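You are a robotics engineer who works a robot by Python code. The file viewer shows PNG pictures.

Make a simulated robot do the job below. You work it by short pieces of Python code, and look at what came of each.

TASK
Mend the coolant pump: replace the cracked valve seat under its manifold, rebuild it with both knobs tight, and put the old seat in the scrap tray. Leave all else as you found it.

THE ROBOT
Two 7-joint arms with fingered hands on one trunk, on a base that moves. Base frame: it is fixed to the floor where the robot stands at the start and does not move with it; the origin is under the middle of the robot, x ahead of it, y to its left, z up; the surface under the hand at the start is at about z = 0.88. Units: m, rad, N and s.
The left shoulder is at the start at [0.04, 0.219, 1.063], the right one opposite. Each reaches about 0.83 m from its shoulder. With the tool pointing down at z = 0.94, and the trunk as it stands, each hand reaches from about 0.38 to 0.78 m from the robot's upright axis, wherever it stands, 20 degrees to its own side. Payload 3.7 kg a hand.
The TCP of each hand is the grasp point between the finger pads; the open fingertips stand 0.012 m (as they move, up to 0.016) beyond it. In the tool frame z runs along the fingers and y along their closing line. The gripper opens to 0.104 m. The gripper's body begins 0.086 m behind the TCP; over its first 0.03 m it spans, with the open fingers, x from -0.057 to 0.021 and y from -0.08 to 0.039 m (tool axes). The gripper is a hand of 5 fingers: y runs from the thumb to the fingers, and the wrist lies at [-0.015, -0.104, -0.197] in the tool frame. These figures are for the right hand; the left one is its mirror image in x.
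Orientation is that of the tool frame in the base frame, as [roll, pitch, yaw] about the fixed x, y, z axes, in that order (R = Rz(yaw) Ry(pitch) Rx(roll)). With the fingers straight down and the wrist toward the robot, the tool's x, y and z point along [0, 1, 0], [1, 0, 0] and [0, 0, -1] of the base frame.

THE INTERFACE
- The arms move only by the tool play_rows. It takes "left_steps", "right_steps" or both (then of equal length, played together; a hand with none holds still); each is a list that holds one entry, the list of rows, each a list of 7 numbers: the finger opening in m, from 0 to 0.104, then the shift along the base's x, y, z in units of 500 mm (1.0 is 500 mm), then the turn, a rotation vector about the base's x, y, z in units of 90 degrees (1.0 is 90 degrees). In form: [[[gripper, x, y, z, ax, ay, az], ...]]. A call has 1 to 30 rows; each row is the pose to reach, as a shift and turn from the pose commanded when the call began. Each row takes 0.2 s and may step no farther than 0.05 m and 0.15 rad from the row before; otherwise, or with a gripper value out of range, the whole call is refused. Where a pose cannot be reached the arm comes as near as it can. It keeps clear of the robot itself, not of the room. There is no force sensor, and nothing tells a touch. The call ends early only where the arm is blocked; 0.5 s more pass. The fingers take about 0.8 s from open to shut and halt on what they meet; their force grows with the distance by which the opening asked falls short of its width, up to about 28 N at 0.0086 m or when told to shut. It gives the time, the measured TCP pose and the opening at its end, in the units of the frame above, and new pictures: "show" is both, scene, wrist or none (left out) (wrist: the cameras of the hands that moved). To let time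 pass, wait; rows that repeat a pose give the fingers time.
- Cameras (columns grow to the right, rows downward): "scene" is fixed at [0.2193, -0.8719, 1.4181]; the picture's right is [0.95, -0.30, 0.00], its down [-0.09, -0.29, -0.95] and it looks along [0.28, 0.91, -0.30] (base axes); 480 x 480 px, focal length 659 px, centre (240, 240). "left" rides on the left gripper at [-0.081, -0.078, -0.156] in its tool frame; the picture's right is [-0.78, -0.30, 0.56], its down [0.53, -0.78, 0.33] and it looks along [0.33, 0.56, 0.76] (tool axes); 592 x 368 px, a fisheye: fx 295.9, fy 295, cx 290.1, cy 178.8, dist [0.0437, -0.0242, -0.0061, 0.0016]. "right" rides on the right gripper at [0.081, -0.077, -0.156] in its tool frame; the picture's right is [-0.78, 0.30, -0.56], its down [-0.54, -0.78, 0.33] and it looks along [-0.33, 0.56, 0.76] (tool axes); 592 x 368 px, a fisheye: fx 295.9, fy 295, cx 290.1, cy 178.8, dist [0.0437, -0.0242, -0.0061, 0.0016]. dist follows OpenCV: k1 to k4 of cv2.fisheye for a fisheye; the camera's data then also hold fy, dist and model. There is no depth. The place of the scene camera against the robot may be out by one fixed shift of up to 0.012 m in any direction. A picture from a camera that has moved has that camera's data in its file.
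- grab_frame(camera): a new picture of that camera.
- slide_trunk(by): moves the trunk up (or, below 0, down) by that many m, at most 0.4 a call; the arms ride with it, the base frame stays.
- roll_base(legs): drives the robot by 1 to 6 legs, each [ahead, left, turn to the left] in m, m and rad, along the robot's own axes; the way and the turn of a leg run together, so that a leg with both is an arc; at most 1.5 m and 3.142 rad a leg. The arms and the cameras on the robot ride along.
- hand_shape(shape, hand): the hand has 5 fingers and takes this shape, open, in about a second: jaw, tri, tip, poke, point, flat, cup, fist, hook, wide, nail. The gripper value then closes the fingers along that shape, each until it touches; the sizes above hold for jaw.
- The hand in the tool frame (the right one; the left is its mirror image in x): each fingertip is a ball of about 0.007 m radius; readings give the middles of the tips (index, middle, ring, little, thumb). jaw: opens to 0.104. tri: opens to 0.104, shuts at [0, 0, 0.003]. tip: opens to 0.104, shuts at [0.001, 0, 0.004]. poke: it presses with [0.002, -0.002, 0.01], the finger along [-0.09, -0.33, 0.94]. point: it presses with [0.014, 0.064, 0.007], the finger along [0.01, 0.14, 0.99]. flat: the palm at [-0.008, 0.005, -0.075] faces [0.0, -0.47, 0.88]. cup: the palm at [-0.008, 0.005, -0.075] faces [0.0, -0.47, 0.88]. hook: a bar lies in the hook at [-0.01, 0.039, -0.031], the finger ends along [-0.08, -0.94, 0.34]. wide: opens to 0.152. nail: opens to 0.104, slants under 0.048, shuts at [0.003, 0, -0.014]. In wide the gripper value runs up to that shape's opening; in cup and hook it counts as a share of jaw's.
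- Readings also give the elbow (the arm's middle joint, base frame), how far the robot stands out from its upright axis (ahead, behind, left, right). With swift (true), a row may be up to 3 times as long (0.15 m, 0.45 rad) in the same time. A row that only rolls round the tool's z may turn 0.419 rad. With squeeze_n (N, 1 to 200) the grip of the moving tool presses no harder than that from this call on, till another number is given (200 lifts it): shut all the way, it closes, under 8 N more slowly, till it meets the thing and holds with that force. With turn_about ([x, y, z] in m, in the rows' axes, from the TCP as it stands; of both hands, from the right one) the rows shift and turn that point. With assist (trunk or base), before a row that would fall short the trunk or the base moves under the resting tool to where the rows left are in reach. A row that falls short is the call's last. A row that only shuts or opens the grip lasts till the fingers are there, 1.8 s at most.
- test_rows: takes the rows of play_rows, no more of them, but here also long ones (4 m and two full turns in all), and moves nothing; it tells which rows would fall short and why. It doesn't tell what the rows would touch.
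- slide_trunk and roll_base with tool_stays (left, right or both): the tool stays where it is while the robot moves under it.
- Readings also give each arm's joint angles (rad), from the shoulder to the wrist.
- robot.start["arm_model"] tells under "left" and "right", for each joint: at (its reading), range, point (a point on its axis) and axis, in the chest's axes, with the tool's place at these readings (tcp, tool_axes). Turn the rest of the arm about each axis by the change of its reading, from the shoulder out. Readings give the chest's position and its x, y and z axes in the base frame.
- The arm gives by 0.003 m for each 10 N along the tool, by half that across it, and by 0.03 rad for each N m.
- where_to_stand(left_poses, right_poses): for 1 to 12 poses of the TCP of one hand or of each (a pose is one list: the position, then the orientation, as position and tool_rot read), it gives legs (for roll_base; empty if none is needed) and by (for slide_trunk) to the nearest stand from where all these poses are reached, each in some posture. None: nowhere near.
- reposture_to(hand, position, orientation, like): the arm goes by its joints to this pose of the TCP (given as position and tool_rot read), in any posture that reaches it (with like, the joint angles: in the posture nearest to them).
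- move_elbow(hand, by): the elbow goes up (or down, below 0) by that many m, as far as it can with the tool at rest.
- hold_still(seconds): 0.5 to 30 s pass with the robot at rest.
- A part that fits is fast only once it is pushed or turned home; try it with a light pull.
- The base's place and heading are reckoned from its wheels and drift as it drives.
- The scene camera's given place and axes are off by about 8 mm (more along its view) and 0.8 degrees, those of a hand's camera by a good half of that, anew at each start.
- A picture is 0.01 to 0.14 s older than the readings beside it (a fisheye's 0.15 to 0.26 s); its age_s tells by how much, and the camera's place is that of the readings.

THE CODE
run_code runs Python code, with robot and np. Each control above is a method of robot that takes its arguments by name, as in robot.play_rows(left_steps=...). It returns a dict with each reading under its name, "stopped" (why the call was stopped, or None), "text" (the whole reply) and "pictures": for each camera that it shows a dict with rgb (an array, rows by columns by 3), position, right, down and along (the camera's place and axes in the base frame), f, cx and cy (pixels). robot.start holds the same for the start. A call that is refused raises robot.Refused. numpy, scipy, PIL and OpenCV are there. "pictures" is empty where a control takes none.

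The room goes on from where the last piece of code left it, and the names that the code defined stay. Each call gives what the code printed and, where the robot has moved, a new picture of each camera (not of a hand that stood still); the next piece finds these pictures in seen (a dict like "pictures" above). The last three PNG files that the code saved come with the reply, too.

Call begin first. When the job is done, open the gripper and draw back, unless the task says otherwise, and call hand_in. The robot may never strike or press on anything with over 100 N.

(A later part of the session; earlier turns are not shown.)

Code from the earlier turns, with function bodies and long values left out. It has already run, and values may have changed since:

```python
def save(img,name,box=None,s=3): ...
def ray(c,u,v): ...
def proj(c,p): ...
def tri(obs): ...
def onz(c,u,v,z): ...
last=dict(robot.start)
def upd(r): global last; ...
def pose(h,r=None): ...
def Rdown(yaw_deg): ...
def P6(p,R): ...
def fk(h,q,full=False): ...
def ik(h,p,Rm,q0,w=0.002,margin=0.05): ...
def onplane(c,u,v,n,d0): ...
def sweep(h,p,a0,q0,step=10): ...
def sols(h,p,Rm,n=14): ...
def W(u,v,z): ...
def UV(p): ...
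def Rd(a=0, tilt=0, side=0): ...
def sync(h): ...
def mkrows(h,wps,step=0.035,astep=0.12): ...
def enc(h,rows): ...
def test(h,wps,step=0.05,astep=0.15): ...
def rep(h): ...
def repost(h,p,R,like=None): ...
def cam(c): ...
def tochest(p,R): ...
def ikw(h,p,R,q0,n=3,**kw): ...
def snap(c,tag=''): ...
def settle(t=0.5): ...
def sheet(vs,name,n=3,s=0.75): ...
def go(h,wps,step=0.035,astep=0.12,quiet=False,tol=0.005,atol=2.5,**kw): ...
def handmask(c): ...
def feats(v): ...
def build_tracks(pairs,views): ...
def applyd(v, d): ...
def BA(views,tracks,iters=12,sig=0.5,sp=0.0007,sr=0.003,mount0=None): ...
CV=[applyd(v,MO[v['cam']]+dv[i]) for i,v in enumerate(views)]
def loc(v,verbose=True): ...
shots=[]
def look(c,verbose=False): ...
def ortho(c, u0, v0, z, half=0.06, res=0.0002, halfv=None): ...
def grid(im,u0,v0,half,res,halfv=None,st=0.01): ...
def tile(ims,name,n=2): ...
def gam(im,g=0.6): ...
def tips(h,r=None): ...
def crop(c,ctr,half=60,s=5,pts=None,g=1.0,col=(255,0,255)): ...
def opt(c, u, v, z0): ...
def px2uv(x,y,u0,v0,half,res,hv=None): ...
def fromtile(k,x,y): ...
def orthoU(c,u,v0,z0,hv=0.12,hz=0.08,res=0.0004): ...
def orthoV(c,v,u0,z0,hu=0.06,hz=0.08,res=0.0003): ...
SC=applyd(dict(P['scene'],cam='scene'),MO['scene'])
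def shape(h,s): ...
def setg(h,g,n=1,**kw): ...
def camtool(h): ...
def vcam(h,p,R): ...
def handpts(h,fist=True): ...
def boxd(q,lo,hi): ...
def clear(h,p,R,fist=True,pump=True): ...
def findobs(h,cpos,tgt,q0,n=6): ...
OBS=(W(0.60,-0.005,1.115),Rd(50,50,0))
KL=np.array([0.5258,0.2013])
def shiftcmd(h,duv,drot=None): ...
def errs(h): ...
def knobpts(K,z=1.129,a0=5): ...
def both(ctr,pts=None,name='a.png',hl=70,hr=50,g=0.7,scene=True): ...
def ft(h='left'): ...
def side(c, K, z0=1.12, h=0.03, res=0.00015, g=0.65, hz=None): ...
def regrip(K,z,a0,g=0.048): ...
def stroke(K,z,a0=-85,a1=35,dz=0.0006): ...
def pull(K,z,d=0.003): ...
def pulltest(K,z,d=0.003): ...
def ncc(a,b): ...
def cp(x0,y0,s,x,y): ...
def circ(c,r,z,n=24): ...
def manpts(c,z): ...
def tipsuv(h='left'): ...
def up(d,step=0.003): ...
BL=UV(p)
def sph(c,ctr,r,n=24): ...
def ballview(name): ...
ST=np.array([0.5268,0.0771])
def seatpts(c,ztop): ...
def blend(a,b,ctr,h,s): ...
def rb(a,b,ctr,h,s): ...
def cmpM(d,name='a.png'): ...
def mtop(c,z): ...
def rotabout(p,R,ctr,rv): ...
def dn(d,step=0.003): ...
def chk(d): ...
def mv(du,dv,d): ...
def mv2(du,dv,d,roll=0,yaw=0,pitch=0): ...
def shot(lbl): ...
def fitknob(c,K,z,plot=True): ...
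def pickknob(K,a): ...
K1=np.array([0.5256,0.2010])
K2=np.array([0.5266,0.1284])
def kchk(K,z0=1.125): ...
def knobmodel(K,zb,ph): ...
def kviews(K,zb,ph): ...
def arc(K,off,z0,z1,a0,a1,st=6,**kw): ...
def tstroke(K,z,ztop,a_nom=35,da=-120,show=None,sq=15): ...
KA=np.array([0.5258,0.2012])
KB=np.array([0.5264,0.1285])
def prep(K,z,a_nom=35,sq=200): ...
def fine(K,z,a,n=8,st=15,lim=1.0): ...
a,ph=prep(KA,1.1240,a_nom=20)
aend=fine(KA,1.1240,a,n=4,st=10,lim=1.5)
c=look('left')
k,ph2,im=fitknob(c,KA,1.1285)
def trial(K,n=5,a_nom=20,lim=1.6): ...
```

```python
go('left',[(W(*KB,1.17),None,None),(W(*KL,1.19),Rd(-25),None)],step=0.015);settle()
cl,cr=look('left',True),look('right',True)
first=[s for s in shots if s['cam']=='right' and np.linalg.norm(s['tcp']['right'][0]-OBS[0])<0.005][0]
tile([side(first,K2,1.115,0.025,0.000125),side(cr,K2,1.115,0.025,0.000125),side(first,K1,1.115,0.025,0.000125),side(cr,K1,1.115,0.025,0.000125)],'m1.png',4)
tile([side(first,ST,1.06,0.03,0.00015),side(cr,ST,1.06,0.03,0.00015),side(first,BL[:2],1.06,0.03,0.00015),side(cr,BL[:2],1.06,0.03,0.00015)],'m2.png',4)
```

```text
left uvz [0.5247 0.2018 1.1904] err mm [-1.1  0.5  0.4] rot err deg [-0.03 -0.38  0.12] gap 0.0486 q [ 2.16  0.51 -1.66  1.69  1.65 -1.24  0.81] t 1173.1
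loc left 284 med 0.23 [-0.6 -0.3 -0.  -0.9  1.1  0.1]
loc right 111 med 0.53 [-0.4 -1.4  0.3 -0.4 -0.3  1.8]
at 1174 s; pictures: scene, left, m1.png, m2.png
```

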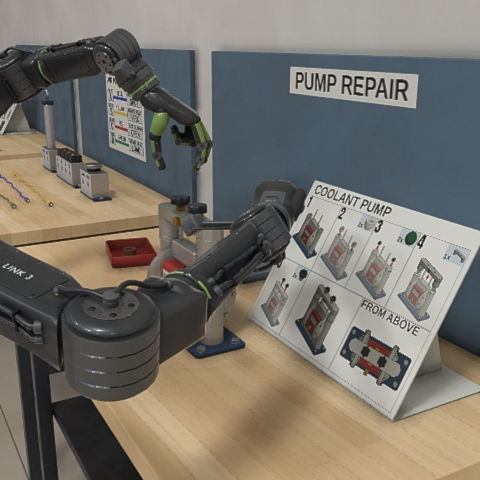

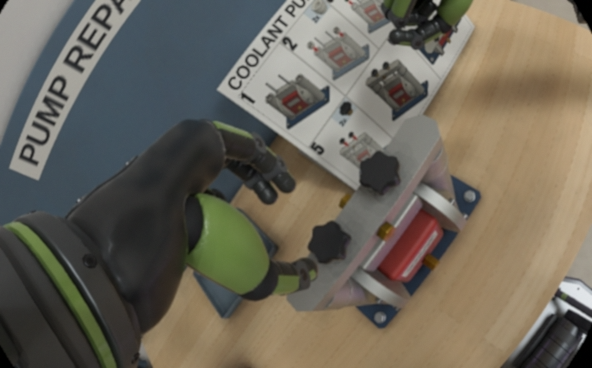

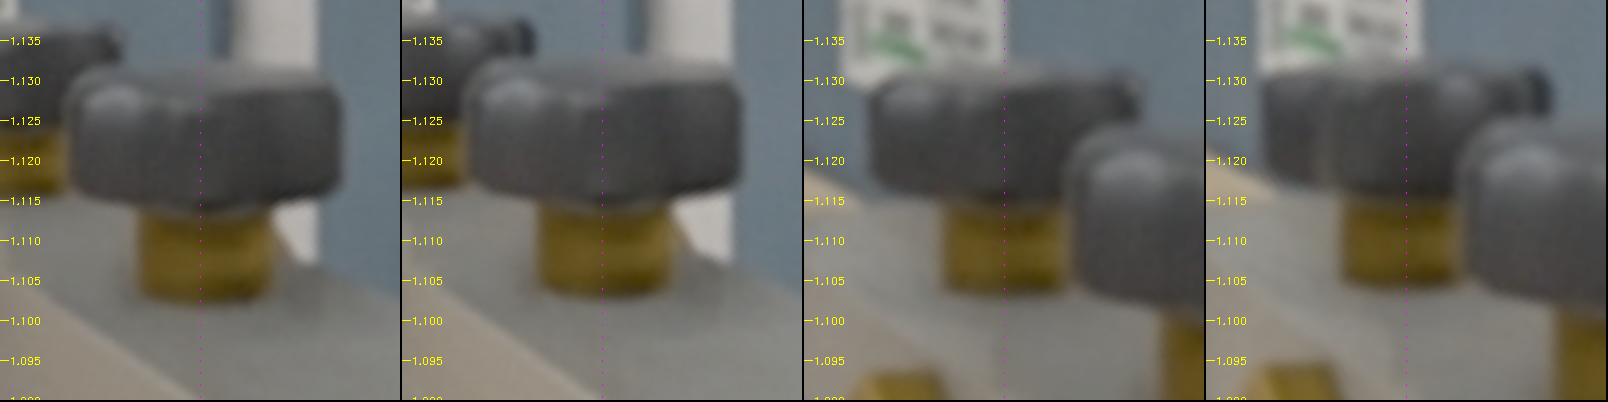

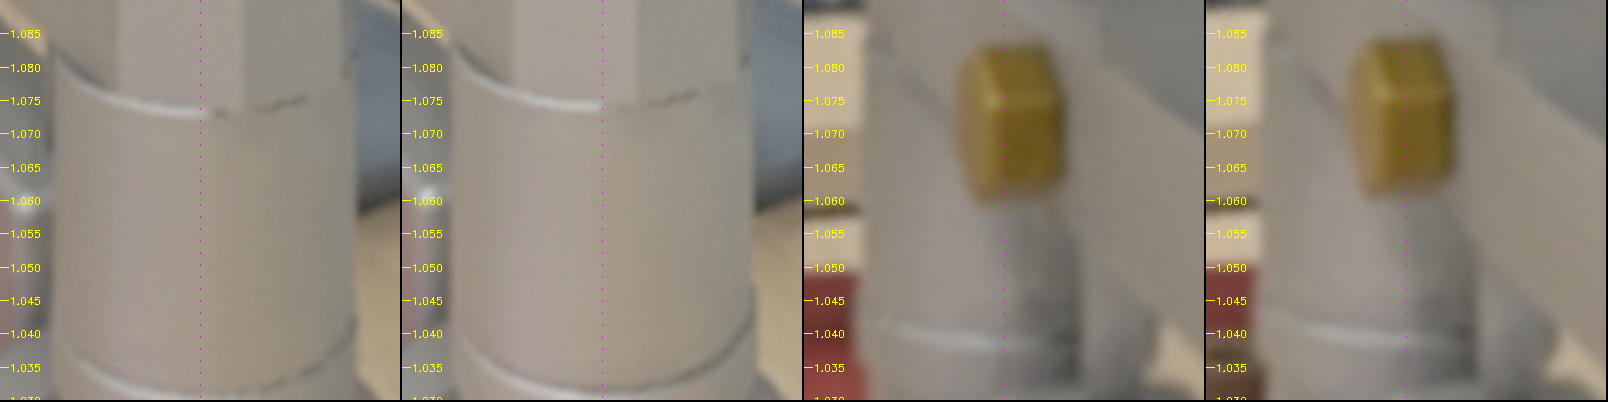

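```python
go('left',[(W(0.48,0.30,1.25),Rd(-10),None),(W(0.43,0.45,1.27),Rd(0),None)])
shape('left','jaw')
go('right',[(W(0.56,-0.07,1.18),Rd(35,35,0),None),(W(0.46,-0.10,1.27),Rd(0,5),None)])
shape('right','jaw');settle(2)
print(last['left_finger_gap'],last['right_finger_gap'])
cs=look('scene');cl=look('left')
tile([crop(SC,(190,275),110,3,None,0.9),crop(cs,(190,275),110,3,None,0.9)],'m1.png',2)
tile([grid(ortho(c,0.62,0.42,0.9,0.3,0.001),0.62,0.42,0.3,0.001,st=0.05) for c in (CV[0],cl)],'m2.png',2)
```

```text
left uvz [0.4286 0.4526 1.271 ] err mm [-1.4  2.6  1. ] rot err deg [-0.01 -0.27 -0.24] gap 0.0486 q [ 2.5   1.11 -1.65  1.89  1.74 -1.69  0.79] t 1176.4
right uvz [ 0.4596 -0.1003  1.2714] err mm [-0.4 -0.3  1.4] rot err deg [ 0.24 -0.03 -0.07] gap 0.0959 q [ 2.35  1.05 -1.53  1.88  1.62 -1.64  0.83] t 1180.0
0.0988 0.0977
at 1183 s; pictures: scene, right, left, m1.png, m2.png
```

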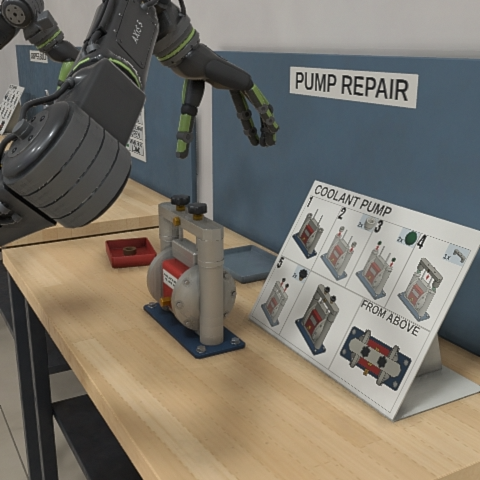

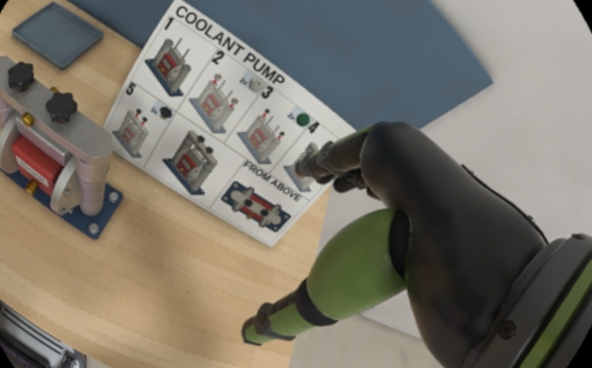

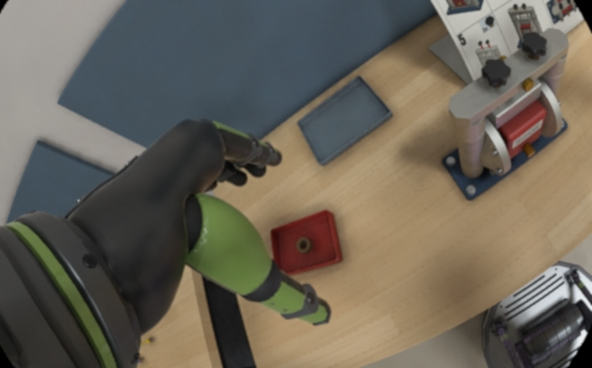

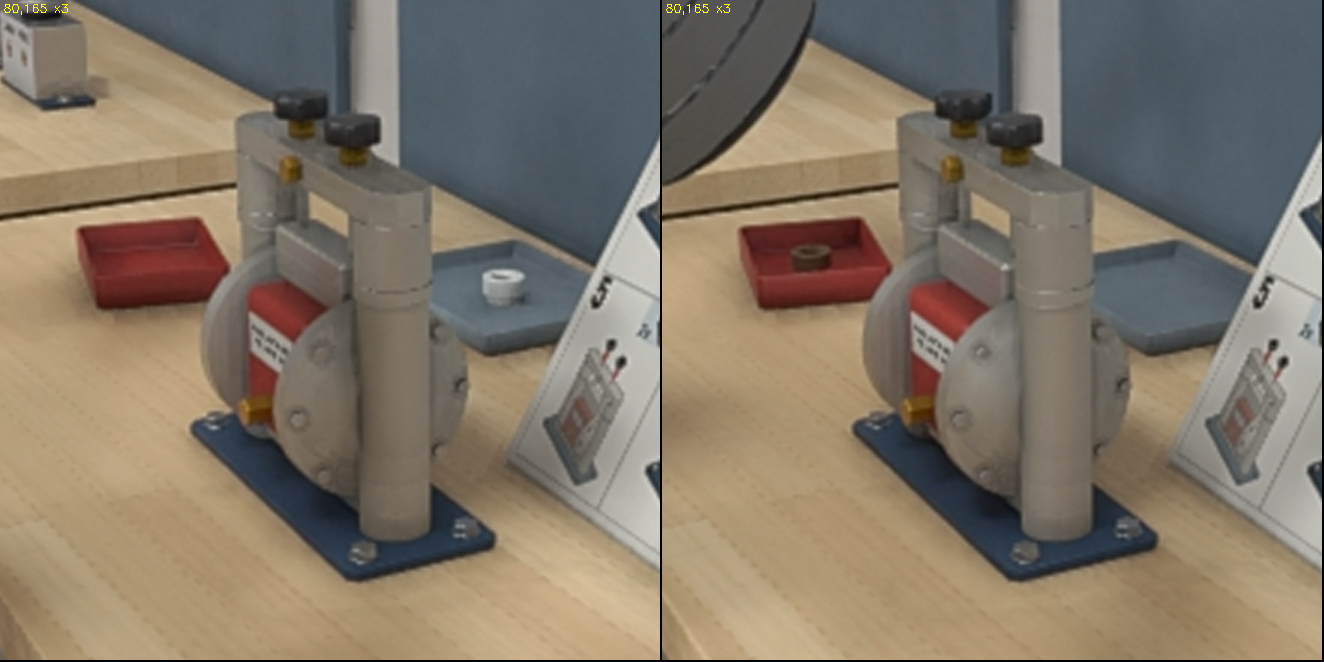

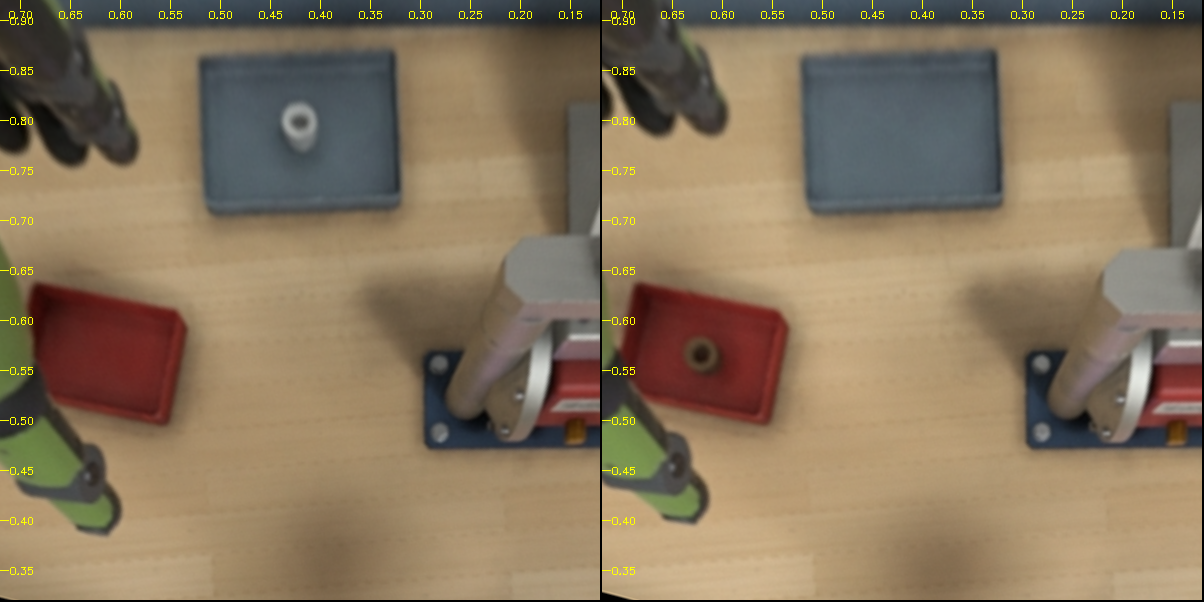

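Request:
hand_in()

```text
Handed in.
```

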